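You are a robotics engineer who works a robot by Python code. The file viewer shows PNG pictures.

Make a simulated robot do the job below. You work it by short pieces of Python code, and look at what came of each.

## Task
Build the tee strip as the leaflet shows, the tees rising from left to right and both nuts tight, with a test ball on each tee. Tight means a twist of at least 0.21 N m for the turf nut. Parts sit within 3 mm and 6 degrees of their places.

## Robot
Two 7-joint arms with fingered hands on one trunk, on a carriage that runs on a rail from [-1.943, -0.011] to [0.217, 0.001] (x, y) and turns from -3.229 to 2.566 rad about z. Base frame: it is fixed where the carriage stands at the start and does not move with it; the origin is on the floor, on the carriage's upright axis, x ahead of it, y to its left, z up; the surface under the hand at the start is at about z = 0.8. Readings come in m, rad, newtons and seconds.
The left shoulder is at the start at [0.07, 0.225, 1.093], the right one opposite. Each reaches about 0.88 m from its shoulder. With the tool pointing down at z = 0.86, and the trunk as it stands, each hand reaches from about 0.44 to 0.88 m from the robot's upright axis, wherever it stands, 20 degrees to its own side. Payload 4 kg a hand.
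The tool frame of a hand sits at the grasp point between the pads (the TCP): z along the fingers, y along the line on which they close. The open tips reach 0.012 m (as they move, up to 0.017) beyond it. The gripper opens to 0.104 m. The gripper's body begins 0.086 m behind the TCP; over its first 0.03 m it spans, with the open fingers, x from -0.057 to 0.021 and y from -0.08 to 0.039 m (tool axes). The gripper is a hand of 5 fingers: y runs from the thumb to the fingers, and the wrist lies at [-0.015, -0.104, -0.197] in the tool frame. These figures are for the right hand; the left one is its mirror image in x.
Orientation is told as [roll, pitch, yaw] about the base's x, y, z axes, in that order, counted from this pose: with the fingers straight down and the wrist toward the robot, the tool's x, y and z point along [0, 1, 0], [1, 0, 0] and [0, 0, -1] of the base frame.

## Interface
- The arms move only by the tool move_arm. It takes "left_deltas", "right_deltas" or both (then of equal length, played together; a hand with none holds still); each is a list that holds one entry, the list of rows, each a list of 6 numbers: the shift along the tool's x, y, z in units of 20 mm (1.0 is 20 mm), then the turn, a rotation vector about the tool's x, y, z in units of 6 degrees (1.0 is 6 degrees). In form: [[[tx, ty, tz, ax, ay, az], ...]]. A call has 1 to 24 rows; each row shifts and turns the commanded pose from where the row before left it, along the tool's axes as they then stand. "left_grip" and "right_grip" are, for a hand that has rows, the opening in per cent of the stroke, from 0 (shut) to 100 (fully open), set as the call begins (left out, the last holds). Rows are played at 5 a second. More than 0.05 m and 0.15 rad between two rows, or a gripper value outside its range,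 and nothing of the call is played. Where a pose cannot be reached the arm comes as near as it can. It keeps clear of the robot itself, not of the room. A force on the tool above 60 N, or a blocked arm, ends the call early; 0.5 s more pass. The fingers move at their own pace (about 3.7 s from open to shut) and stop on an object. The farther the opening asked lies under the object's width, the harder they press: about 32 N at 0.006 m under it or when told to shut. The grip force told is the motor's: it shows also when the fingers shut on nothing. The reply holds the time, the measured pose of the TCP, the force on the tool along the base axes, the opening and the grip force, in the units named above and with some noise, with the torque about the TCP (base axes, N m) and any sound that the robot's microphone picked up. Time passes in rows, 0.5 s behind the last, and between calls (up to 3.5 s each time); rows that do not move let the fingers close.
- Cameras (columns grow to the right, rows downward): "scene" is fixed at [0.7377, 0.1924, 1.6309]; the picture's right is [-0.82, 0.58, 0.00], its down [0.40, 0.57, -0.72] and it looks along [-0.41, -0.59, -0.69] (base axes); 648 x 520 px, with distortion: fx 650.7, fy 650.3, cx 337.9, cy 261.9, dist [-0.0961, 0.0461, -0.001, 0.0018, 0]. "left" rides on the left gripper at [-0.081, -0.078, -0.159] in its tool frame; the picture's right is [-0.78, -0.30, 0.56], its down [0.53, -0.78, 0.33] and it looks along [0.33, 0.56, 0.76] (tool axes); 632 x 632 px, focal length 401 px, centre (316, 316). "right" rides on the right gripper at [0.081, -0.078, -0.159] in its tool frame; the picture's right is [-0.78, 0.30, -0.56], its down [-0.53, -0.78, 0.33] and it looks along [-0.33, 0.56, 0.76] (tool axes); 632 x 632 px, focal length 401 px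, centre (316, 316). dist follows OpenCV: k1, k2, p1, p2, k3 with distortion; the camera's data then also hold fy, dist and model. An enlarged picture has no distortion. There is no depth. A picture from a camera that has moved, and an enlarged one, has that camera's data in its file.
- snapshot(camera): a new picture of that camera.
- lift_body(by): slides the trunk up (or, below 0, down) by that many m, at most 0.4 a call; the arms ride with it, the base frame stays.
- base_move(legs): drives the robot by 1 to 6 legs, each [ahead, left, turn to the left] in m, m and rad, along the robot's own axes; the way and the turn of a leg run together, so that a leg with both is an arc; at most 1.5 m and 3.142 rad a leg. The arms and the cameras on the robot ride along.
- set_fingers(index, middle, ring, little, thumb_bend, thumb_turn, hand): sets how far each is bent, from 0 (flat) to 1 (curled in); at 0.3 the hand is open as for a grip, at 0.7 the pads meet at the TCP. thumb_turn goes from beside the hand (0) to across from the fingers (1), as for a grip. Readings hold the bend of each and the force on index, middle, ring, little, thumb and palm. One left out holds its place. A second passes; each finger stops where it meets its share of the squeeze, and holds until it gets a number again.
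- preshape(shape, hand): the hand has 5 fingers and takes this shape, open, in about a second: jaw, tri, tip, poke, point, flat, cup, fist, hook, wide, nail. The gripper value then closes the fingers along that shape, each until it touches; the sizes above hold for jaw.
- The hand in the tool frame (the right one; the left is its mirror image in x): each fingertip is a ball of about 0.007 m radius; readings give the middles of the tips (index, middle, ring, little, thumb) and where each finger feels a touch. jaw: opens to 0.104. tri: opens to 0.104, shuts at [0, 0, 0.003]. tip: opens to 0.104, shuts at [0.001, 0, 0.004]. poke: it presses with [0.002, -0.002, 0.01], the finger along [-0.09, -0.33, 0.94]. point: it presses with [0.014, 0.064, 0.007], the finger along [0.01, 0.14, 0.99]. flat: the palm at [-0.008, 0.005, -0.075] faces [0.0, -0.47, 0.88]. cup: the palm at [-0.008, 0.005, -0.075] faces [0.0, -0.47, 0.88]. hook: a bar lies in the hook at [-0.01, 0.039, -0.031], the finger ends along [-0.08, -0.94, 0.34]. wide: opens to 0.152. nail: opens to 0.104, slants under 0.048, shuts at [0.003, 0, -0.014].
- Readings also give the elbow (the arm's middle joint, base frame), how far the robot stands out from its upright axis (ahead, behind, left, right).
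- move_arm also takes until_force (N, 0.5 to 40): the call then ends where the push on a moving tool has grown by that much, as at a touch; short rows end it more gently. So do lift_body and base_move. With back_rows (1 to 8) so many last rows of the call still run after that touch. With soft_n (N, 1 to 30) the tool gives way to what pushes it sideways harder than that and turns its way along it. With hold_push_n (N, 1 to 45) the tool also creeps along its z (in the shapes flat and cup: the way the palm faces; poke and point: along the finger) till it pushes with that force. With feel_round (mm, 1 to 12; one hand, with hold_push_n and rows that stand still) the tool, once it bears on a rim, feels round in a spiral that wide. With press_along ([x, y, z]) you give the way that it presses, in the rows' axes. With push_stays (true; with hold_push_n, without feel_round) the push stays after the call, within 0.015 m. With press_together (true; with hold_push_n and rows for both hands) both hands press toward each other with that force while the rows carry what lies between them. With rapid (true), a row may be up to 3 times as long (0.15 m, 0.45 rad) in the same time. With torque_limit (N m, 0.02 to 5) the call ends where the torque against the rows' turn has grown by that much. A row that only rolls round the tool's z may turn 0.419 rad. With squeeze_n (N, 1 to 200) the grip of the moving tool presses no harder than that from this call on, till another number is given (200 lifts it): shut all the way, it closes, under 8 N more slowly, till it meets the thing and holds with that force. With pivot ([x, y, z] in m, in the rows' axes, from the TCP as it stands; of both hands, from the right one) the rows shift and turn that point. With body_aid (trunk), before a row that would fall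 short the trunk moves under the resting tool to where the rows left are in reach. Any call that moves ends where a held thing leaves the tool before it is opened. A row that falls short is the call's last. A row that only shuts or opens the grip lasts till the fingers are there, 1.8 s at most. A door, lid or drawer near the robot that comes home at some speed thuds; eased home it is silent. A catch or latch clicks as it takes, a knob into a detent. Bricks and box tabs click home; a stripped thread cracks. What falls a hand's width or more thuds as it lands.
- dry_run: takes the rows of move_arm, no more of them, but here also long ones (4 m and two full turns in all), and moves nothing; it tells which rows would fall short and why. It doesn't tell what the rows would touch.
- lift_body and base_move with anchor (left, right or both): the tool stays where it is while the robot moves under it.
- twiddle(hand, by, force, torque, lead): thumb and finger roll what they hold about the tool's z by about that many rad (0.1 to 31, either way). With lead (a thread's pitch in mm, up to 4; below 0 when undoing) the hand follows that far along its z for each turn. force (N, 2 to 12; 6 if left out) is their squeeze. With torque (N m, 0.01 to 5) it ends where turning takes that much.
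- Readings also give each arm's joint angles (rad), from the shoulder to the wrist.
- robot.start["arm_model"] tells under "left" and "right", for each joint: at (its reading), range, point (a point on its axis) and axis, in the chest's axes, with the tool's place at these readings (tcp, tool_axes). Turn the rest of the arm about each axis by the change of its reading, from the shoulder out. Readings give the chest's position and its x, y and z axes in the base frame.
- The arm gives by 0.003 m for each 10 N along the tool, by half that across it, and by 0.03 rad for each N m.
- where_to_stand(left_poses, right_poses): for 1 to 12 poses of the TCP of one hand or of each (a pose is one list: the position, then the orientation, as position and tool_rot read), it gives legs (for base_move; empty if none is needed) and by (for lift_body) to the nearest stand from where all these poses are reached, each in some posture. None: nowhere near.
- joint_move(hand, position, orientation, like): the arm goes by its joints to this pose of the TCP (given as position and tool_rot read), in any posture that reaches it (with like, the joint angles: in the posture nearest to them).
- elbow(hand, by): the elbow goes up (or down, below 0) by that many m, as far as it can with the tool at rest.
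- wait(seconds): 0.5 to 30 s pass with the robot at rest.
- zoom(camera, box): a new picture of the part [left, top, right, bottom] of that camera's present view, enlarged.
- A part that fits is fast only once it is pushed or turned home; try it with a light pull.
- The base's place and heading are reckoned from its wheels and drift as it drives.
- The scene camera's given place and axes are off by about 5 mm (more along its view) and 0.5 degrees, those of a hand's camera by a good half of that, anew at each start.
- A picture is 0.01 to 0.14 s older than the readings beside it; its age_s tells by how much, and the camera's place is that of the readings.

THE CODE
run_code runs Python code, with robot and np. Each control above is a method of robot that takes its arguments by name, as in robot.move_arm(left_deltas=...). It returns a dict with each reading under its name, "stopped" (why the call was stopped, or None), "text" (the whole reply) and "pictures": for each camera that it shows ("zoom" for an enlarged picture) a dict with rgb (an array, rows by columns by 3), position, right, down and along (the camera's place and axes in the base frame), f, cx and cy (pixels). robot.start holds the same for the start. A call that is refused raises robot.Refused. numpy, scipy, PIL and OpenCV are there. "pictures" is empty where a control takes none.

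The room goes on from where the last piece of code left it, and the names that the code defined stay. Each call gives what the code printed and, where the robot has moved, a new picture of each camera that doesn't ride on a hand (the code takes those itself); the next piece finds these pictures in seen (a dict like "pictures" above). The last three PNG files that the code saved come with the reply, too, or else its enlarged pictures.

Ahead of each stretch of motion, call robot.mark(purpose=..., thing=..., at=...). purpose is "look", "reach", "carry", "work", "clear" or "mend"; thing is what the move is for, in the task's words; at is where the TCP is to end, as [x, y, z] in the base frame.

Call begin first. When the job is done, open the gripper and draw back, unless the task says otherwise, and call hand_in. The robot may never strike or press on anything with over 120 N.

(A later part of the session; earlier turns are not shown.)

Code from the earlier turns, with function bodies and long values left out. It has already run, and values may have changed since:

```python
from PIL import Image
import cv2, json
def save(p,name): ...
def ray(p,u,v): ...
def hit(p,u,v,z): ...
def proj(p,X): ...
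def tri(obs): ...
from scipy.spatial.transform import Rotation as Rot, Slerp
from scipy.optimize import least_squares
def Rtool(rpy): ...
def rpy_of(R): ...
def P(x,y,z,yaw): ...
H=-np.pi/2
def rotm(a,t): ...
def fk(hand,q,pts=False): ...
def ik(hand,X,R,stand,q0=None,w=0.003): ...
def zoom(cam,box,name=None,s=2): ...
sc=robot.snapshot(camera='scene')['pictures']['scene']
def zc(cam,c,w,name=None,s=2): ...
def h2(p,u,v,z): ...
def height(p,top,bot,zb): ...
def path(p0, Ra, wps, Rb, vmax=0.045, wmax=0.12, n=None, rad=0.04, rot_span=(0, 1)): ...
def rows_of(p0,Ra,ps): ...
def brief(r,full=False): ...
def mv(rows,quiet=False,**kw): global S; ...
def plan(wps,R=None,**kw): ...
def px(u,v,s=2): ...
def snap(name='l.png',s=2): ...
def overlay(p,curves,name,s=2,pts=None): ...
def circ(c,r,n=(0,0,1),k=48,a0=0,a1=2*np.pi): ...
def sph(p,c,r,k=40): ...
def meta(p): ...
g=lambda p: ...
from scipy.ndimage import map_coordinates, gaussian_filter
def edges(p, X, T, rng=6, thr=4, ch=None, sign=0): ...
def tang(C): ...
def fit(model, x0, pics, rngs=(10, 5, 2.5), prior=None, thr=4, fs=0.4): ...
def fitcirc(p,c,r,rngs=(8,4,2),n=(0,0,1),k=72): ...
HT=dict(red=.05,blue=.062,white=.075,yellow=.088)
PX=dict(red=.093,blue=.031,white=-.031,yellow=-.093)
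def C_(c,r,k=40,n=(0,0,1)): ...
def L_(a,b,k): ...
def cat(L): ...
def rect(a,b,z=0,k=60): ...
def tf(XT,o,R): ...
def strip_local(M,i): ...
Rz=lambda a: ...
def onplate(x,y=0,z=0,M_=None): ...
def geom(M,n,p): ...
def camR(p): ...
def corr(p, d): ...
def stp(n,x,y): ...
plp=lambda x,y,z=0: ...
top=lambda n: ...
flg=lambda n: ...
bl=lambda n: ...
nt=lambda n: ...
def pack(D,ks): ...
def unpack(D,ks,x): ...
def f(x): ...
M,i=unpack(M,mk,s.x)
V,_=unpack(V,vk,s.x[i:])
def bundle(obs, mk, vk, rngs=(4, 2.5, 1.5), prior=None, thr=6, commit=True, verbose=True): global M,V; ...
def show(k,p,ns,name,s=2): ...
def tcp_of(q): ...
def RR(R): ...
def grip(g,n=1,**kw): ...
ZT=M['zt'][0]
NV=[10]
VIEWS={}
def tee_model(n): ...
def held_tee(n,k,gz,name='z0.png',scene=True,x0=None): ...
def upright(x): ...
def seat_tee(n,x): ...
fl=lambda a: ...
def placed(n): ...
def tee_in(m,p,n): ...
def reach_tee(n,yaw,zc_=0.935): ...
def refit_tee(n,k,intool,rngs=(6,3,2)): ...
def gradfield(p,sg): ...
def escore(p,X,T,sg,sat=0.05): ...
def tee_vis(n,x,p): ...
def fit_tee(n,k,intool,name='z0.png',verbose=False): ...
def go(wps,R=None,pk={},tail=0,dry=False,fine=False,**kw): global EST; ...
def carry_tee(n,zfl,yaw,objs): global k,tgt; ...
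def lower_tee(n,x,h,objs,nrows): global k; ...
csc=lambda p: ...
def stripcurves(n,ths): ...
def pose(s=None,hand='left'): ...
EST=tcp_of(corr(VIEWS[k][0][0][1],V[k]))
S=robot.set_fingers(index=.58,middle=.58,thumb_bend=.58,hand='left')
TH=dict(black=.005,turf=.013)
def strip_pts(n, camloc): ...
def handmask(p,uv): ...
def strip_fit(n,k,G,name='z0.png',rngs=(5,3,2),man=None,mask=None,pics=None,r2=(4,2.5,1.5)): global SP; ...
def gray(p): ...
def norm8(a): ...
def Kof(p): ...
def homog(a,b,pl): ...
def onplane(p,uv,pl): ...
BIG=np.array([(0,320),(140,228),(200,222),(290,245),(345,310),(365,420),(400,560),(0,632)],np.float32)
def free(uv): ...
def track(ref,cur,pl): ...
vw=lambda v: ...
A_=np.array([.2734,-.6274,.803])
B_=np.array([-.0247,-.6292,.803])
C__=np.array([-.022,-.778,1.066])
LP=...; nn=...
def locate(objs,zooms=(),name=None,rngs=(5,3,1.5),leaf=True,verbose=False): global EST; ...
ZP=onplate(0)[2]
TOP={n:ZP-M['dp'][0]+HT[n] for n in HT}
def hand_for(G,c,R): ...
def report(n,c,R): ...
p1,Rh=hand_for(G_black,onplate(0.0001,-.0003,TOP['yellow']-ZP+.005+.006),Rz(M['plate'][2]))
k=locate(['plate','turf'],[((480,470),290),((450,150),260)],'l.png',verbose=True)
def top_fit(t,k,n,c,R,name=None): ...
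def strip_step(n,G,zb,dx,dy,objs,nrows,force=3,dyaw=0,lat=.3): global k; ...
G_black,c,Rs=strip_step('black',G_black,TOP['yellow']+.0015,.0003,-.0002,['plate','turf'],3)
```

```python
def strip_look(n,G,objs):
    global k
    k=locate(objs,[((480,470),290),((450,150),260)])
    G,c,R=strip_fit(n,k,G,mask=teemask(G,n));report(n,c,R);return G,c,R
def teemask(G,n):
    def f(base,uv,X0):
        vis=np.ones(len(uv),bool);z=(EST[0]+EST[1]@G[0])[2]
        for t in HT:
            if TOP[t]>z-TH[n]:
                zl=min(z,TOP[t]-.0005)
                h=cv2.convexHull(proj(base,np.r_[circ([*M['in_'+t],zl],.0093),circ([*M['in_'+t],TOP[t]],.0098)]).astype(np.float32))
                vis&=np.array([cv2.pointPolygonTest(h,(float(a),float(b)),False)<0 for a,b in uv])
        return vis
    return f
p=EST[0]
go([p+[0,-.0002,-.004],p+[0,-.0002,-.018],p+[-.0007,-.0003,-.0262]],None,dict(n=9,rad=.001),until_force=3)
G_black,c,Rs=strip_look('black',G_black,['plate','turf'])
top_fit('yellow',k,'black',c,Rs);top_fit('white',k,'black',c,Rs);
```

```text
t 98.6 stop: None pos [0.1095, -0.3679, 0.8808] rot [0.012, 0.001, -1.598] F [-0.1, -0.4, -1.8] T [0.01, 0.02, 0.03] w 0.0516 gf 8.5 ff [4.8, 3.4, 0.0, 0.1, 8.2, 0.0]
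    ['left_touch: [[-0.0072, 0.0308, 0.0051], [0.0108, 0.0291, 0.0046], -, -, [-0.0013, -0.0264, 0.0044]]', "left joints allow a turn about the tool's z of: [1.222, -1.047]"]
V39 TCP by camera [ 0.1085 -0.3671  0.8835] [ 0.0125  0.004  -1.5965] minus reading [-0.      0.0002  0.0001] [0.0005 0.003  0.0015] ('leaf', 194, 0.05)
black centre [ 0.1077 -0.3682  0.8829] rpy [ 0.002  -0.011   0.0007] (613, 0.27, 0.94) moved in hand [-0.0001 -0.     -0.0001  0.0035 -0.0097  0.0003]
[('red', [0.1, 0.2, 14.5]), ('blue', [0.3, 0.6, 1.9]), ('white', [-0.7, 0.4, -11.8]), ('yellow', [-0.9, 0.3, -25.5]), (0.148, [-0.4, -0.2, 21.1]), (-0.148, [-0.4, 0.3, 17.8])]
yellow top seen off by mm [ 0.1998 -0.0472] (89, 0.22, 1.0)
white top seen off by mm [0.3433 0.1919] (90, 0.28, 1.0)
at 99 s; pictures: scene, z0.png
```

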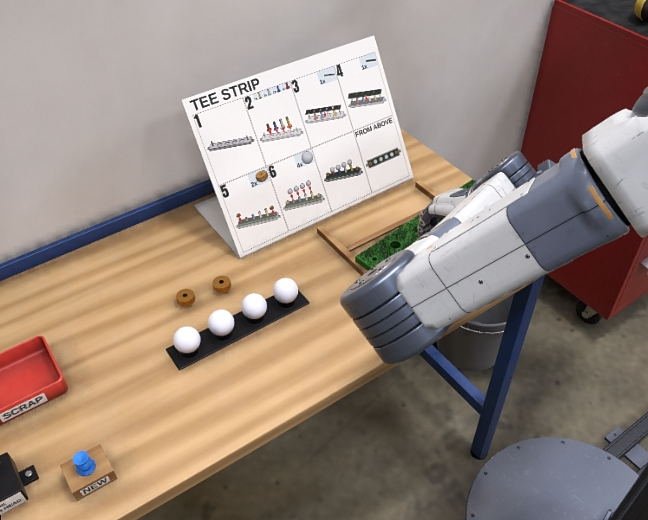

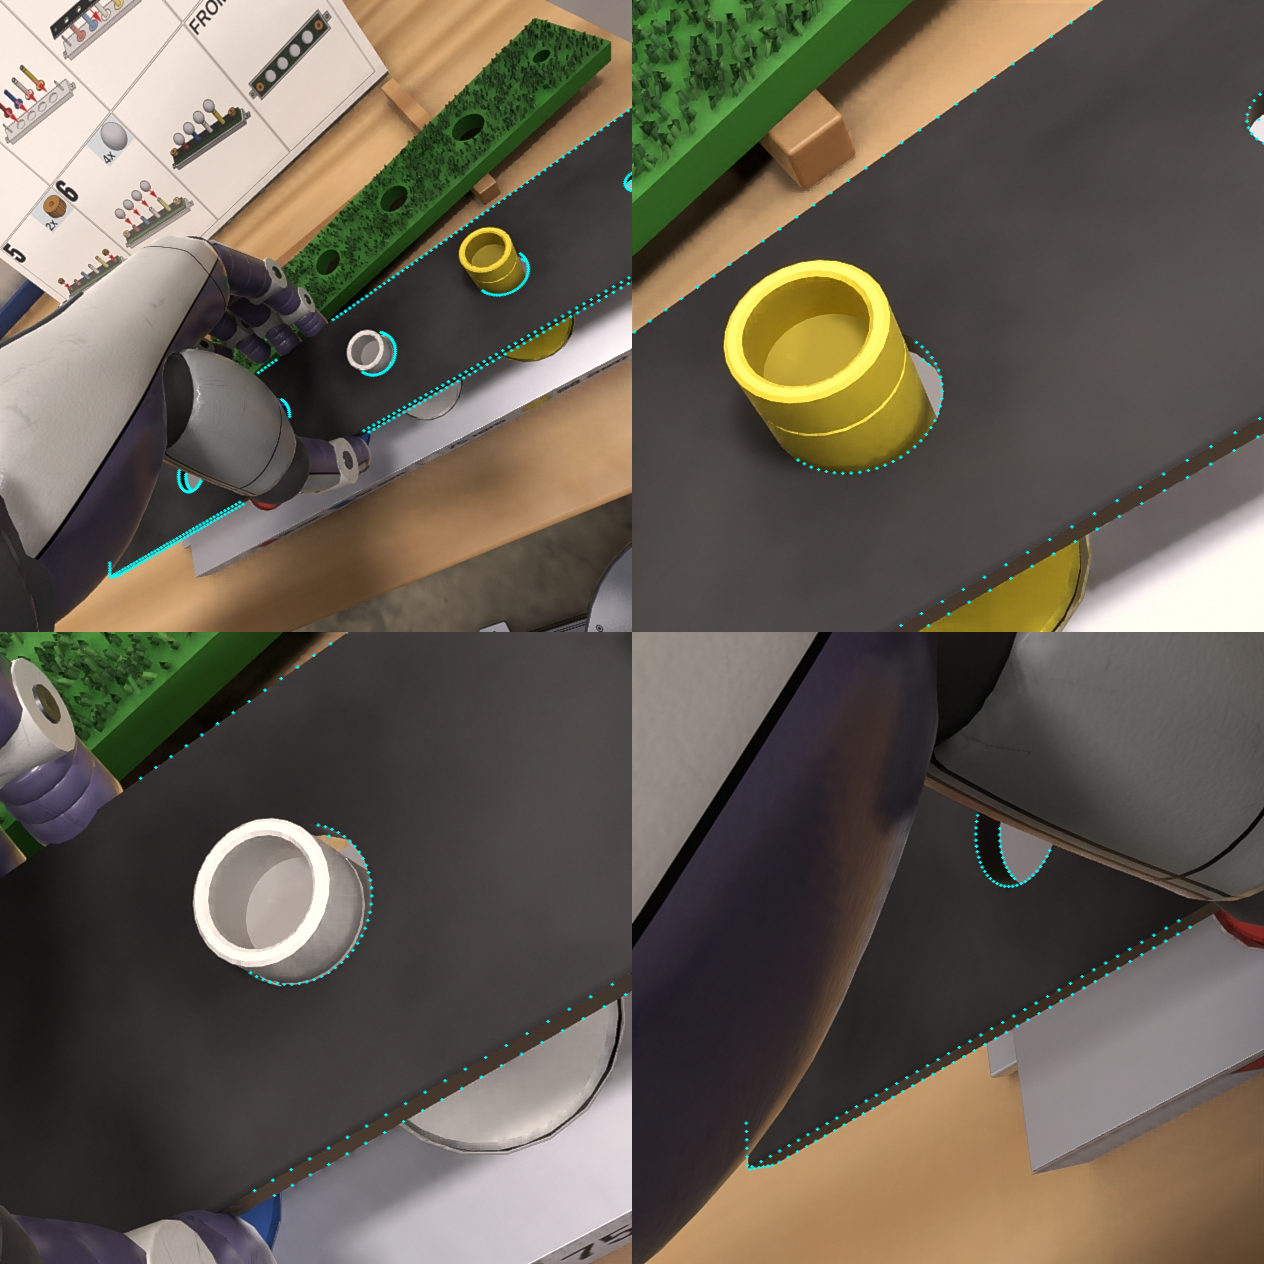

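```python
p=EST[0]
go([p+[.0001,-.0003,-.001],p+[.0002,-.0003,-.016],p+[.0004,-.0002,-.0505]],None,dict(n=16,rad=.001),until_force=3)
G_black,c,Rs=strip_look('black',G_black,['plate','turf']);brief(S,True)
```

```text
t 102.1 stop: None pos [0.1114, -0.3686, 0.8305] rot [0.012, 0.001, -1.598] F [0.0, -0.5, -2.3] T [0.0, 0.02, 0.01] w 0.0516 gf 7.8 ff [5.0, 3.4, 0.0, 0.0, 8.2, 0.0]
    ['left_touch: [[-0.0068, 0.0298, 0.0051], [0.011, 0.0285, 0.0046], -, -, [-0.0026, -0.0267, 0.0039]]', "left joints allow a turn about the tool's z of: [1.396, -1.396]"]
V40 TCP by camera [ 0.1091 -0.3675  0.8328] [ 0.0123  0.004  -1.5969] minus reading [-0.0013  0.0005 -0.0003] [0.0003 0.003  0.0011] ('leaf', 160, 0.04)
black centre [ 0.1083 -0.3686  0.8322] rpy [ 0.0051 -0.0043  0.0007] (492, 0.28, 0.91) moved in hand [ 0.      0.     -0.      0.0031  0.0066  0.0004]
[('red', [0.7, -0.2, -36.8]), ('blue', [0.9, 0.2, -49.1]), ('white', [-0.1, 0.0, -62.4]), ('yellow', [-0.3, -0.1, -75.6]), (0.148, [0.2, -0.6, -30.7]), (-0.148, [0.2, -0.1, -32.0])]
t 102.1 stop: None pos [0.1114, -0.3686, 0.8305] rot [0.012, 0.001, -1.598] F [0.0, -0.5, -2.3] T [0.0, 0.02, 0.01] w 0.0516 gf 7.8 ff [5.0, 3.4, 0.0, 0.0, 8.2, 0.0]
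    ['left_touch: [[-0.0068, 0.0298, 0.0051], [0.011, 0.0285, 0.0046], -, -, [-0.0026, -0.0267, 0.0039]]', "left joints allow a turn about the tool's z of: [1.396, -1.396]"]
   q [0.644, 0.457, -1.628, 1.845, -0.014, -1.213, 1.368] elbow [0.415, -0.1471, 1.1017] tips [[-0.0068, 0.0335, 0.0051], [0.0112, 0.0335, 0.0057], [0.0282, 0.0386, 0.0008], [0.0431, 0.0416, -0.0122], [-0.0034, -0.0318, 0.0041]] chest [-0.0, 0.0003, 1.3534]
at 102 s; pictures: scene, z0.png
```

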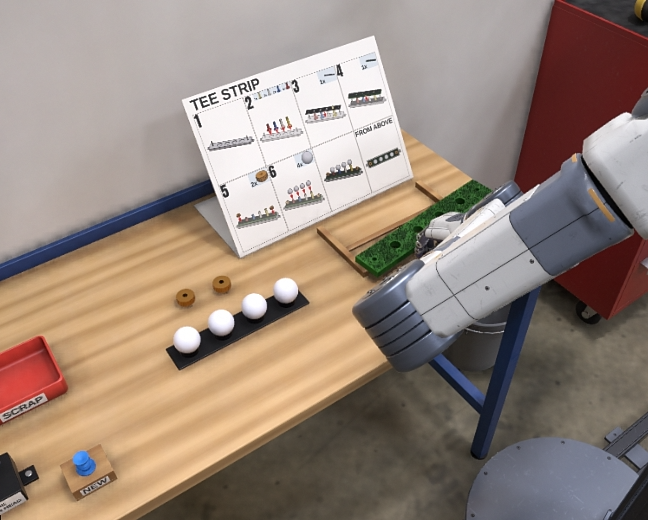

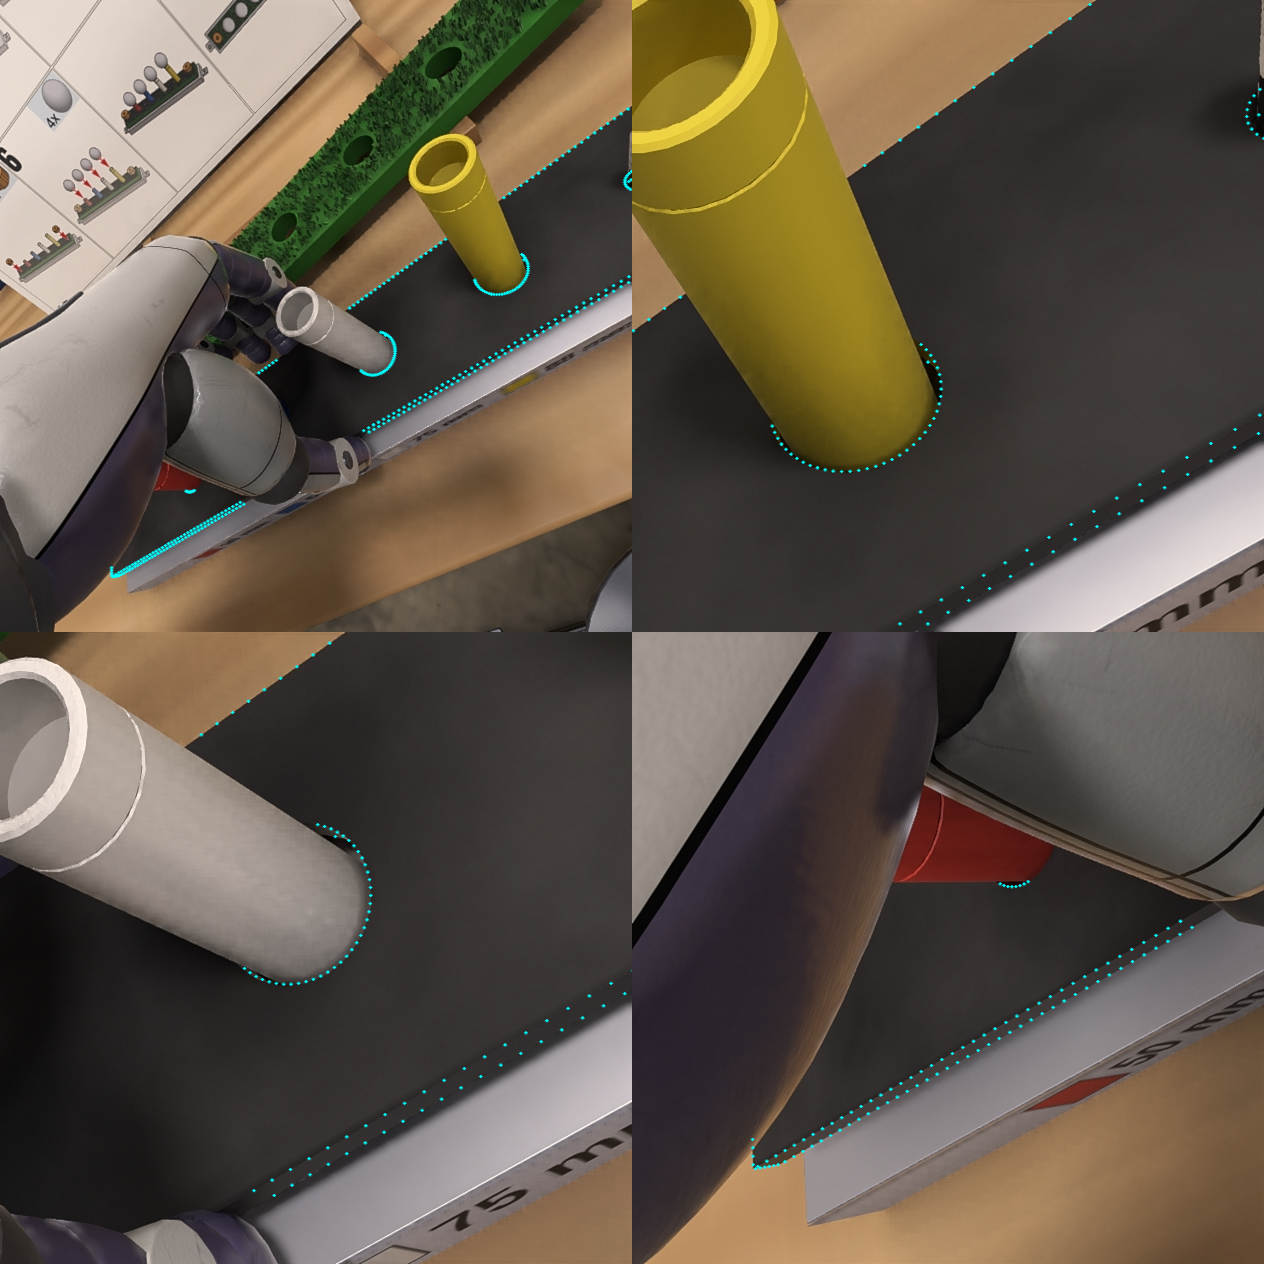

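```python
go([EST[0]+[0,.0002,-.004]],None,dict(n=4),until_force=2.5)
robot.mark(purpose="clear",thing="black strip",at=fl(EST[0]))
grip(68)
M['black']=M['plate'].copy();M['hb']=M['hp']+.005
k=locate(['plate','turf'],[((480,400),290),((450,130),260)],'l.png')
G,c,Rs=strip_fit('black',k,(EST[1].T@(onplate(0,0,.005)-EST[0]),EST[1].T@Rz(M['plate'][2])),mask=teemask((EST[1].T@(onplate(0,0,.005)-EST[0]),0),'black'));print(c-onplate(0,0,.005))
```

```text
t 103.4 stop: stopped in row 4 (left hand): the force on the tool changed by as much as was asked; the commanded pose now lies on the row's line, as far along as the tool got pos [0.1115, -0.3673, 0.8291] rot [0.012, 0.001, -1.598] F [0.3, 0.9, -3.0] T [-0.03, 0.0, 0.0] w 0.0516 gf 8.6 ff [4.8, 3.9, 0.0, 0.0, 8.4, 0.0]
    ['left_touch: [[-0.0067, 0.0307, 0.0046], [0.0103, 0.0291, 0.0063], -, -, [-0.0017, -0.027, 0.0039]]', "left joints allow a turn about the tool's z of: [1.396, -1.396]", "stopped in row 4 (left hand): the force on the tool changed by as much as was asked; the commanded pose now lies on the row's line, as far along as the tool got"]
  (estimate reset to reading)
t 104.6 stop: None pos [0.1115, -0.3673, 0.8292] rot [0.012, 0.001, -1.598] F [0.2, 0.1, 0.0] T [0.02, 0.01, 0.0] w 0.0744 gf 0.0 ff [0.1, 0.1, 0.1, 0.1, 0.0, 0.0]
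    ['left_mean force: [-0.17, 0.25, -0.34]', 'right_mean force: [0.08, -0.24, -0.09]', "left joints allow a turn about the tool's z of: [1.396, -1.396]"]
V41 TCP by camera [ 0.1094 -0.3668  0.8315] [ 0.0122  0.003  -1.5966] minus reading [-0.0011 -0.0001 -0.0003] [0.0002 0.002  0.0014] ('leaf', 147, 0.05)
black centre [ 0.1089 -0.3675  0.8243] rpy [-0.0007  0.0003  0.0023] (598, 0.28, 0.93) moved in hand [ 0.0007  0.0007  0.0002 -0.0007  0.0003 -0.    ]
[0.0007 0.0007 0.0002]
at 105 s; pictures: scene, l.png, z0.png
```

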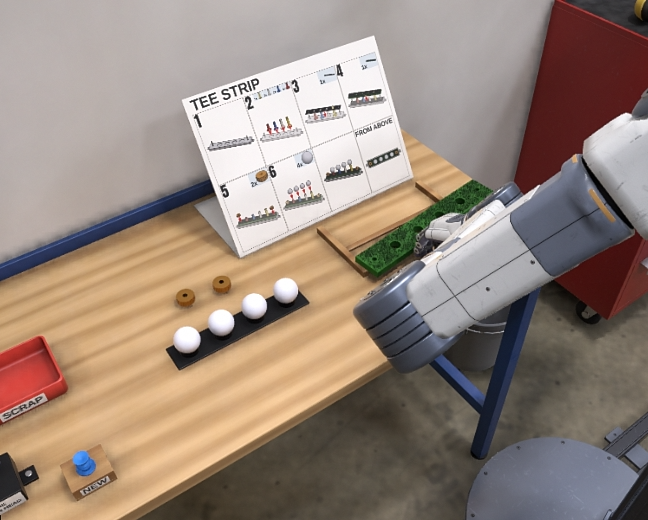

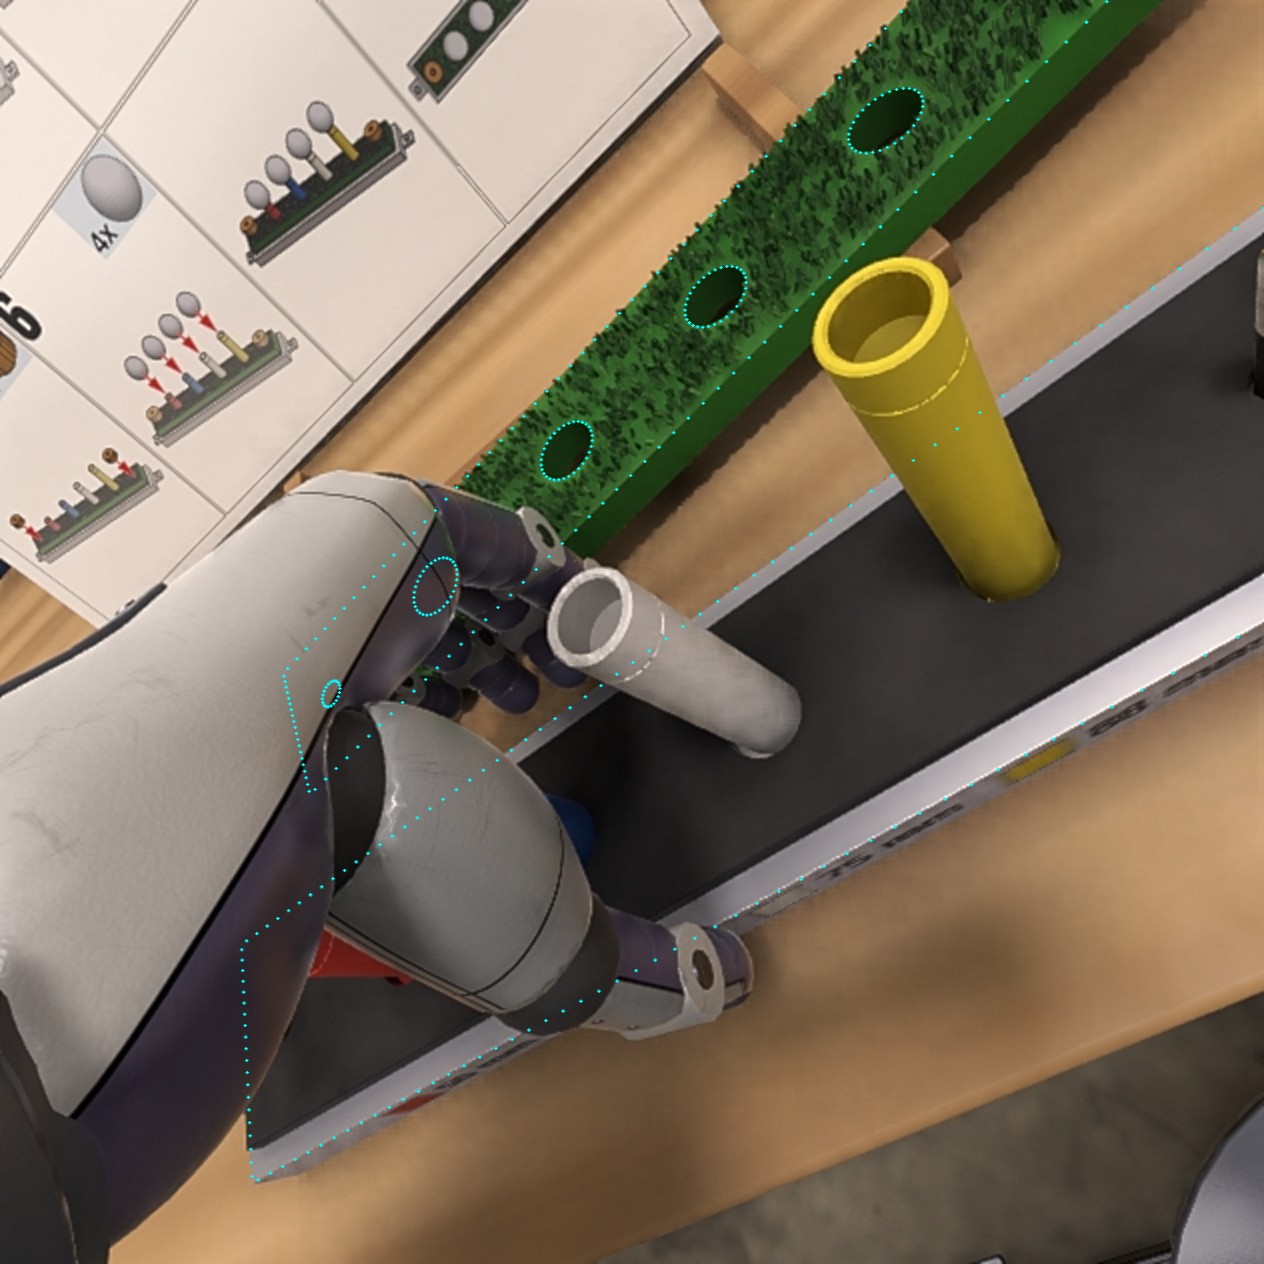

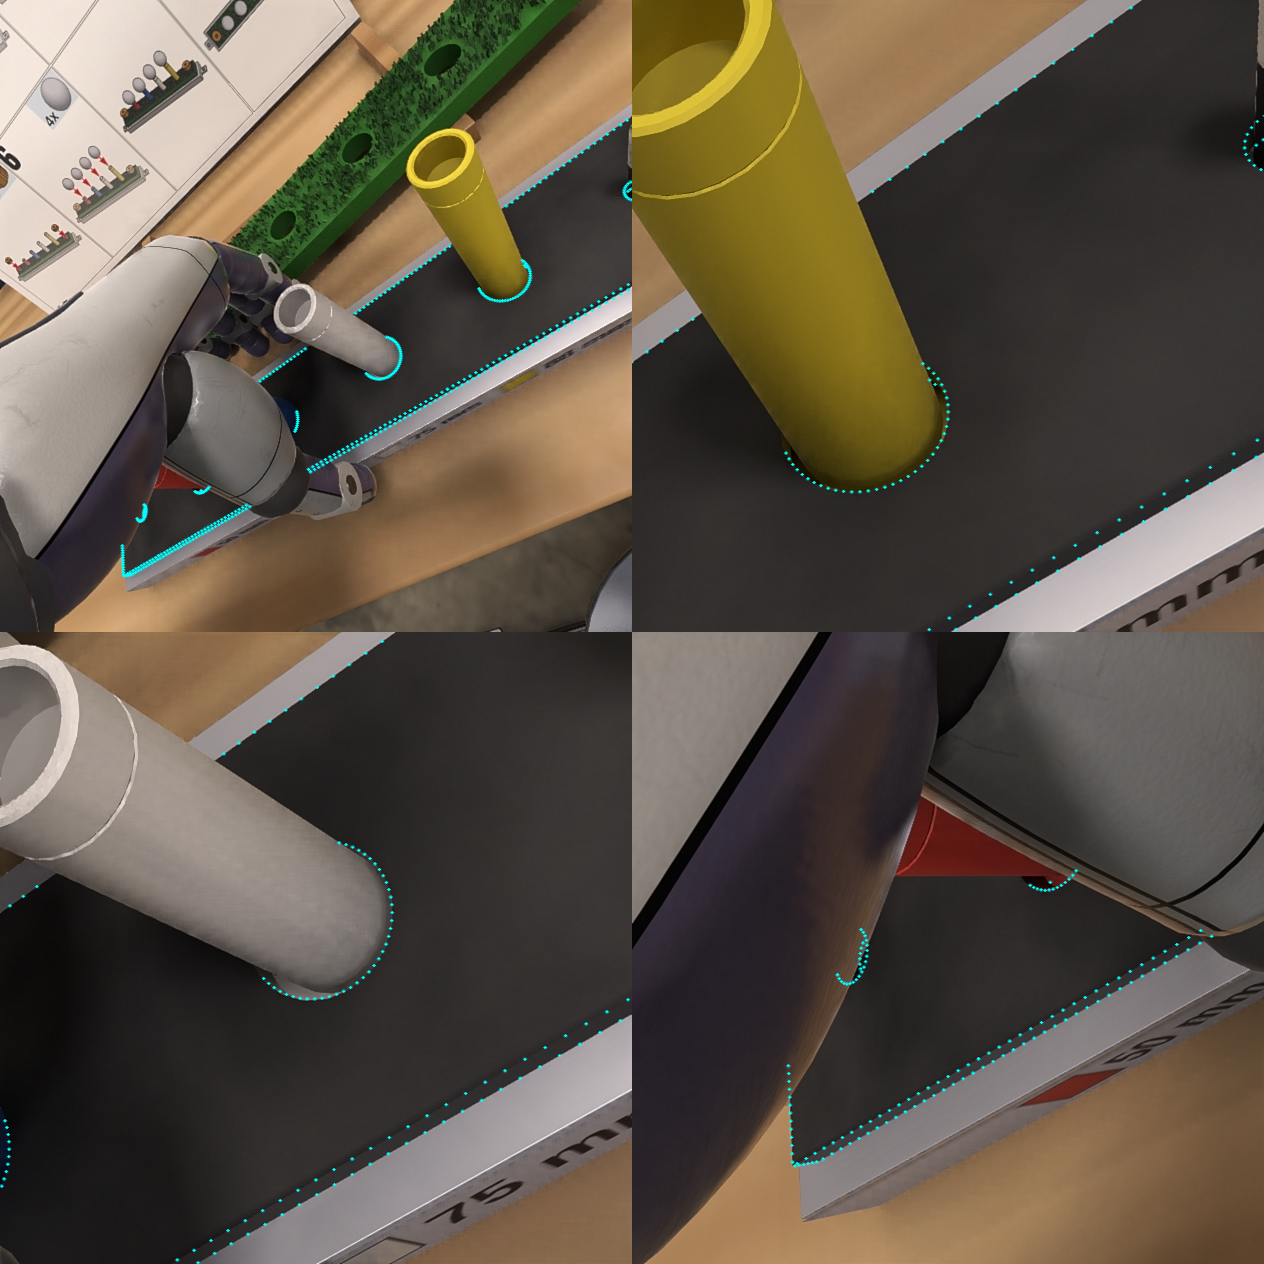

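```python
M['black']=np.array([c[0],c[1],Rot.from_matrix(Rs).as_euler('xyz')[2]])
for t in ('yellow','white'): M['in_'+t]=M['in_'+t]+top_fit(t,k,'black',c,Rs)
gt=np.array([*M['turf'][:2],0.8287]);yt=H+M['turf'][2]
robot.mark(purpose="reach",thing="turf strip",at=fl(gt))
go([[*EST[0][:2],.928],[*gt[:2],.928],gt],yt,dict(vmax=.032,rad=.025,rot_span=(.25,.75)),fine=True)
k=locate(['turf','plate'],[((480,300),290),((480,530),200)],'l.png',verbose=True)
print(np.array(S['left_fingertips'])@EST[1].T+EST[0]);brief(S,True)
ZT5=zc('scene',(415,280),108,'z1.png')
```

```text
yellow top seen off by mm [0.1362 0.0519] (89, 0.26, 0.96)
white top seen off by mm [0.2664 0.3282] (87, 0.19, 0.97)
t 107.7 stop: None pos [0.064, -0.4807, 0.8263] rot [0.002, -0.001, -1.435] F [0.1, 0.2, -0.2] T [0.01, -0.01, -0.01] w 0.0742 gf 0.0 ff [0.0, 0.0, 0.0, 0.1, 0.0, 0.0]
    ["left joints allow a turn about the tool's z of: [1.047, -0.873]"]
V42/turf:154,0.20 V42/plate:51,0.27 V42/turf:104,0.21
{} {'V42': array([-0.0003,  0.0002,  0.0003, -0.0001, -0.0001,  0.0004])}
V42 TCP by camera [ 0.0622 -0.4793  0.829 ] [ 0.0018 -0.0023 -1.4342] minus reading [-0.0008  0.0008  0.0001] [-0.0002 -0.0013  0.0008] ('leaf', 164, 0.07)
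[[ 0.0619 -0.5214  0.8252]
 [ 0.0789 -0.5198  0.8253]
 [ 0.0959 -0.5174  0.8285]
 [ 0.1111 -0.5175  0.8431]
 [ 0.0549 -0.4358  0.8247]]
t 107.7 stop: None pos [0.064, -0.4807, 0.8263] rot [0.002, -0.001, -1.435] F [0.1, 0.2, -0.2] T [0.01, -0.01, -0.01] w 0.0742 gf 0.0 ff [0.0, 0.0, 0.0, 0.1, 0.0, 0.0]
    ["left joints allow a turn about the tool's z of: [1.047, -0.873]"]
   q [0.709, 0.152, -1.517, 1.429, 0.084, -1.194, 1.374] elbow [0.3261, -0.2087, 1.0917] tips [[-0.006, 0.0416, 0.0039], [0.011, 0.0424, 0.0039], [0.0282, 0.0423, 0.0007], [0.0433, 0.0445, -0.0139], [-0.0013, -0.0441, 0.0042]] chest [-0.0009, -0.002, 1.3538]
at 108 s; pictures: scene, l.png, z1.png
```

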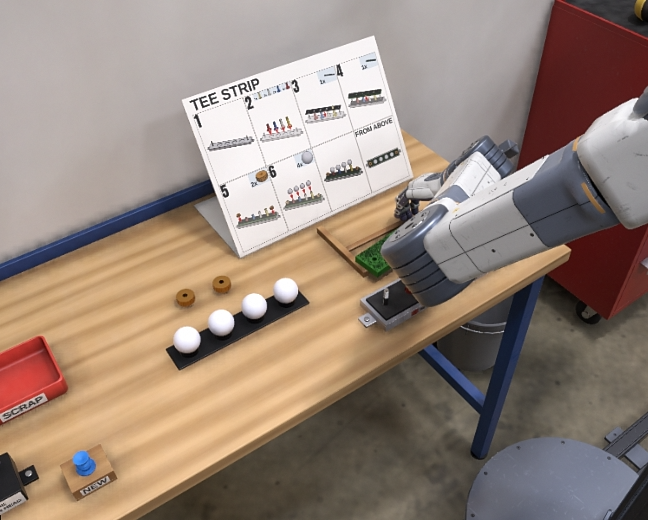

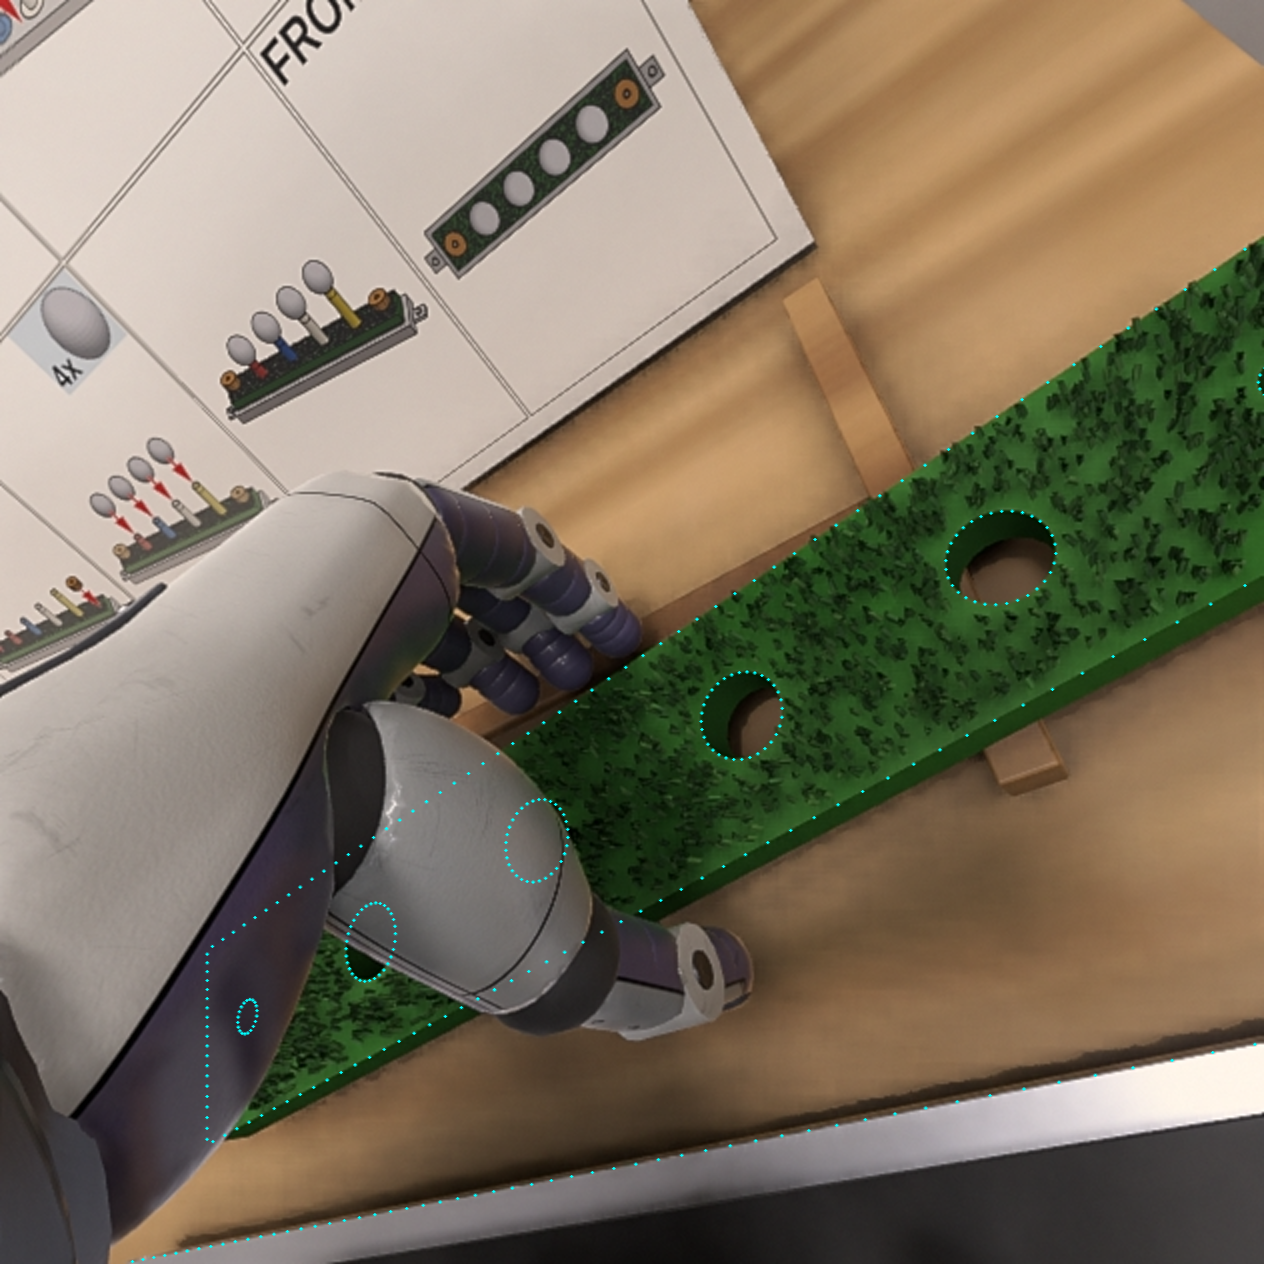

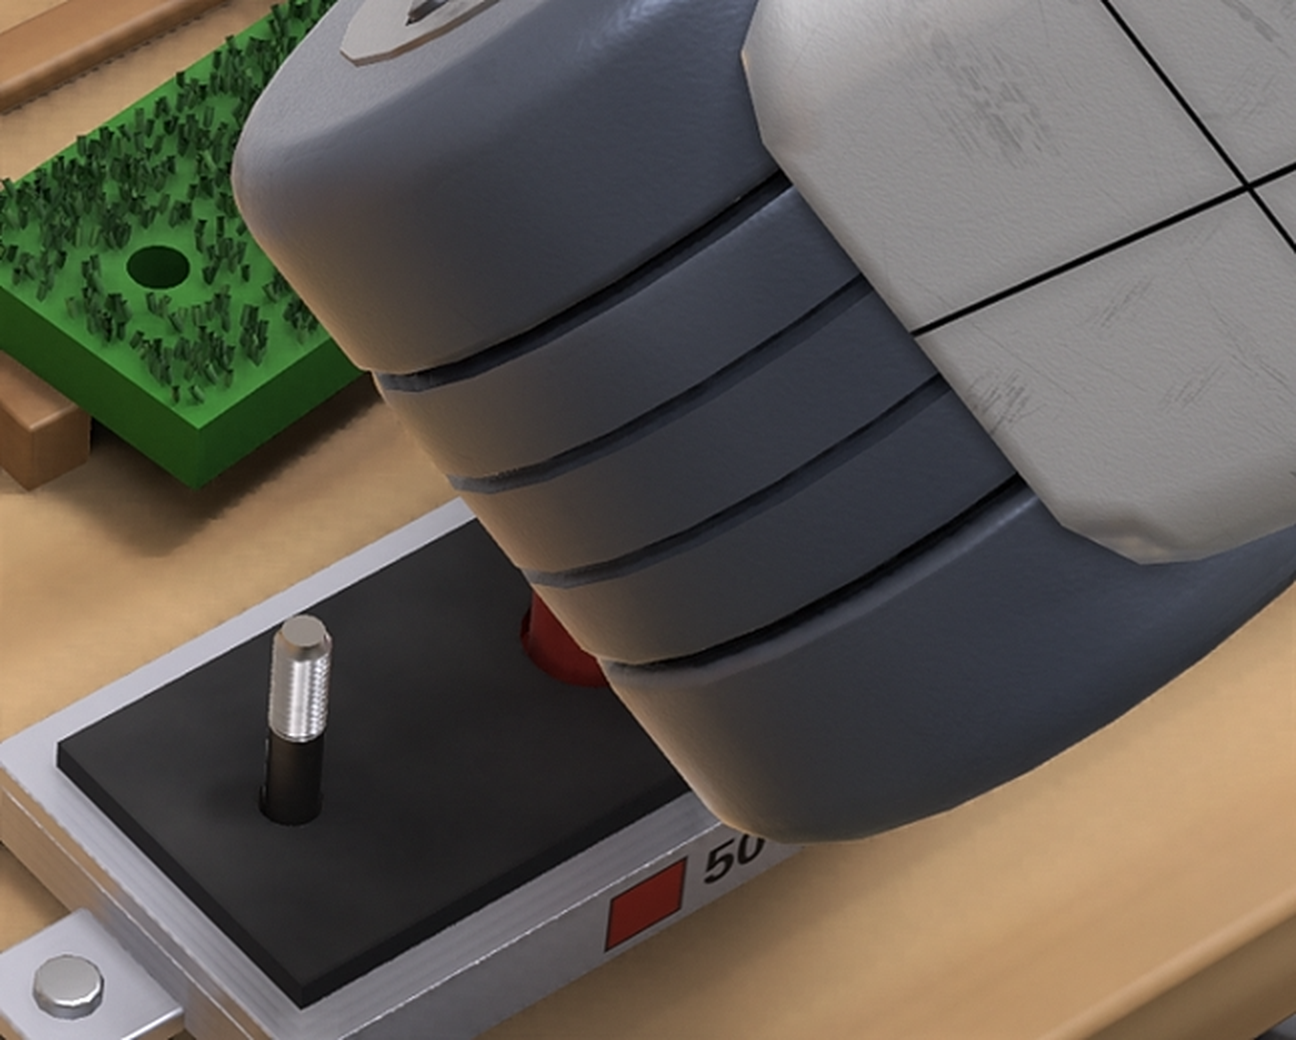

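```python
S=robot.set_fingers(index=.6,middle=.6,thumb_bend=.6,hand='left');brief(S,True);print(S['left_bend'])
if min(np.array(S['left_finger forces'])[[0,1,4]])<2: S=robot.wait(seconds=0.6);brief(S,True)
assert min(np.array(S['left_finger forces'])[[0,1,4]])>1.5
G_turf=(EST[1].T@(np.array([*M['turf'][:2],ZT+M['ht'][0]])-EST[0]),EST[1].T@Rz(M['turf'][2]));print(G_turf[0])
robot.mark(purpose="carry",thing="turf strip",at=fl(onplate(0,0,.0165)))
go([EST[0]+[0,0,.075],[.1075,-.462,.937]],H-.012,dict(vmax=.022,rad=.04,rot_span=(.25,1)))
k=locate(['plate','black','in_blue','in_white'],[((480,480),290),((300,530),200)],'l.png',verbose=True)
```

```text
t 108.9 stop: None pos [0.0627, -0.4809, 0.8277] rot [0.002, -0.001, -1.435] F [0.4, 1.0, 2.7] T [0.11, -0.02, 0.0] w 0.0511 gf 8.8 ff [5.0, 4.0, 0.1, 0.0, 9.6, 0.0]
    ['left_mean force: [0.12, 0.22, 1.0]', 'left_touch: [[-0.0065, 0.0326, 0.0052], [0.0114, 0.0321, 0.006], -, -, [-0.0025, -0.0235, 0.0052]]', 'right_mean force: [-0.03, 0.01, -0.08]']
   q [0.71, 0.152, -1.515, 1.433, 0.086, -1.197, 1.372] elbow [0.3261, -0.2087, 1.0917] tips [[-0.0073, 0.0367, 0.0045], [0.0114, 0.0367, 0.0062], [0.0282, 0.0423, 0.0007], [0.0433, 0.0445, -0.0139], [-0.0021, -0.0301, 0.0058]] chest [0.0, 0.0008, 1.354]
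[0.47, 0.47, 0.43, 0.44, 0.62, 0.99]
[ 0.0013  0.0002 -0.0015]
t 111.1 stop: None pos [0.1099, -0.4639, 0.9345] rot [-0.005, 0.002, -1.58] F [0.9, -0.2, -1.2] T [0.0, -0.02, -0.02] w 0.0511 gf 8.8 ff [4.6, 4.1, 0.0, 0.0, 8.8, 0.0]
    ['left_touch: [[-0.0078, 0.0314, 0.0048], [0.012, 0.0319, 0.0055], -, -, [-0.0011, -0.0242, 0.0065]]', "left joints allow a turn about the tool's z of: [3.84, -1.047]"]
V43/plate:51,0.25 V43/black:111,0.23 V43/in_blue:59,0.25 V43/in_white:72,0.39 V43/plate:33,0.43 V43/black:83,0.30 V43/in_blue:50,0.80 V43/in_white:69,0.26 V43/plate:28,0.14 V43/black:37,0.26 V43/in_blue:12,0.95
{} {'V43': array([ 0.0006, -0.0004, -0.0007, -0.0013,  0.0017,  0.0002])}
V43 TCP by camera [ 0.1088 -0.4628  0.9365] [-0.0043  0.0012 -1.5798] minus reading [-0.0001  0.0005 -0.0006] [ 0.0007 -0.0008  0.0002] ('leaf', 150, 0.1)
at 111 s; pictures: scene, l.png
```

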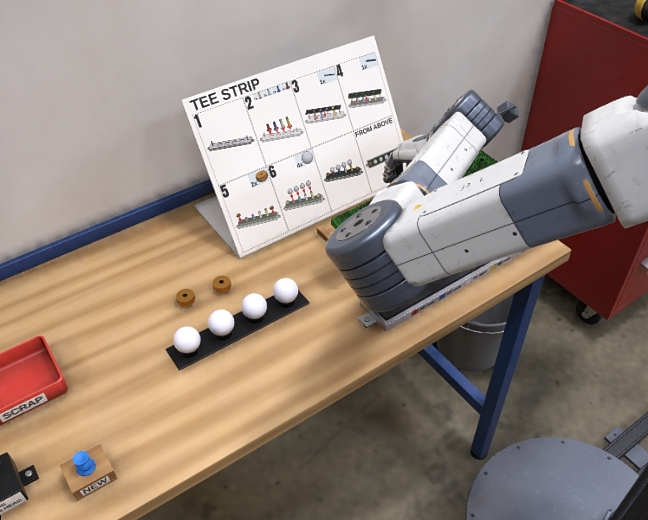

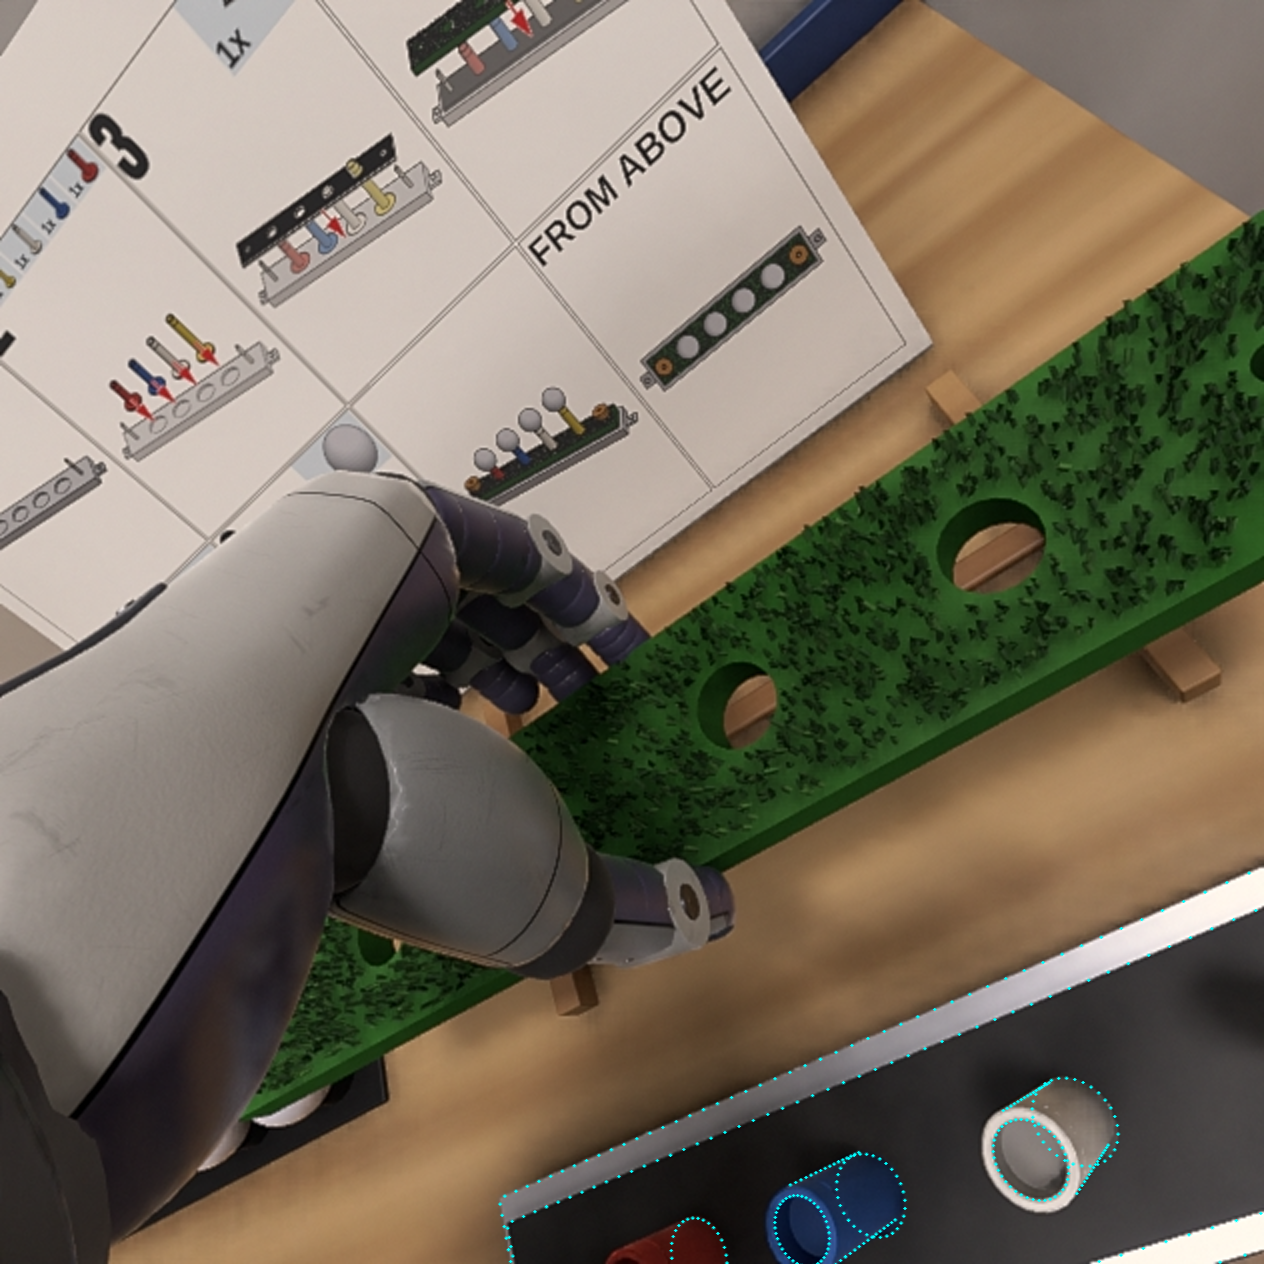

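```python
k=locate(['plate','black'],[((480,480),290),((300,530),200)],verbose=True)
pz=zc('left',(470,570),200)
bundle([(k,pz,['in_blue','in_white'])],['in_blue','in_white'],[],rngs=(5,3,1.5))
for n in HT: print(n,(M['in_'+n]-onplate(PX[n])[:2])*1000)
nofar=lambda base,uv,X0: X0[:,1]>-.0279
G_turf,c,Rs=strip_fit('turf',k,(G_turf[0]+[0,.003,0],G_turf[1]),man=[(0,[-.093,0,0],px(991,545)),(0,[-.031,0,0],px(737,706)),(0,[.093,.01,0],px(381,964)),(0,[-.1435,0,0],px(1251,368))],r2=(10,6,4,2.5,1.5),mask=nofar)
def scene_check(n,c,R):
    ims=[]
    for x in (.148,-.148):
        p=csc(zc('scene',proj(csc(sc),c+R@[x,0,0]),108));X,_=strip_pts(n,R.T@(p['position']-c))
        overlay(p,[X@R.T+c],'tmp.bmp',1);ims.append(np.array(Image.open('tmp.bmp')))
    Image.fromarray(np.hstack(ims)).save('z1.png')
scene_check('turf',c,Rs)
```

```text
V44/plate:54,0.34 V44/black:109,0.24 V44/plate:33,0.27 V44/black:82,0.12 V44/plate:28,0.20 V44/black:38,0.27
{} {'V44': array([ 0.0006, -0.0009, -0.0002,  0.0005,  0.0017,  0.0007])}
V44 TCP by camera [ 0.1087 -0.463   0.9368] [-0.0043  0.003  -1.5793] minus reading [-0.0002  0.0003 -0.0003] [0.0007 0.001  0.0007] ('leaf', 152, 0.08)
V44/in_blue:59,0.26 V44/in_white:69,0.17
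{'in_blue': array([ 0.1389, -0.3685]), 'in_white': array([ 0.0778, -0.3684])} {}
red [-0.5157 -0.308 ]
blue [-0.3352 -0.3878]
white [ 0.6351 -0.1127]
yellow [ 0.6362 -0.0481]
turf centre [ 0.1101 -0.4662  0.937 ] rpy [-0.0252  0.0389 -0.0162] (740, 0.3, 0.98) moved in hand [ 0.0001 -0.     -0.0013 -0.0301  0.0332 -0.0076]
at 111 s; pictures: z0.png, z1.png
```

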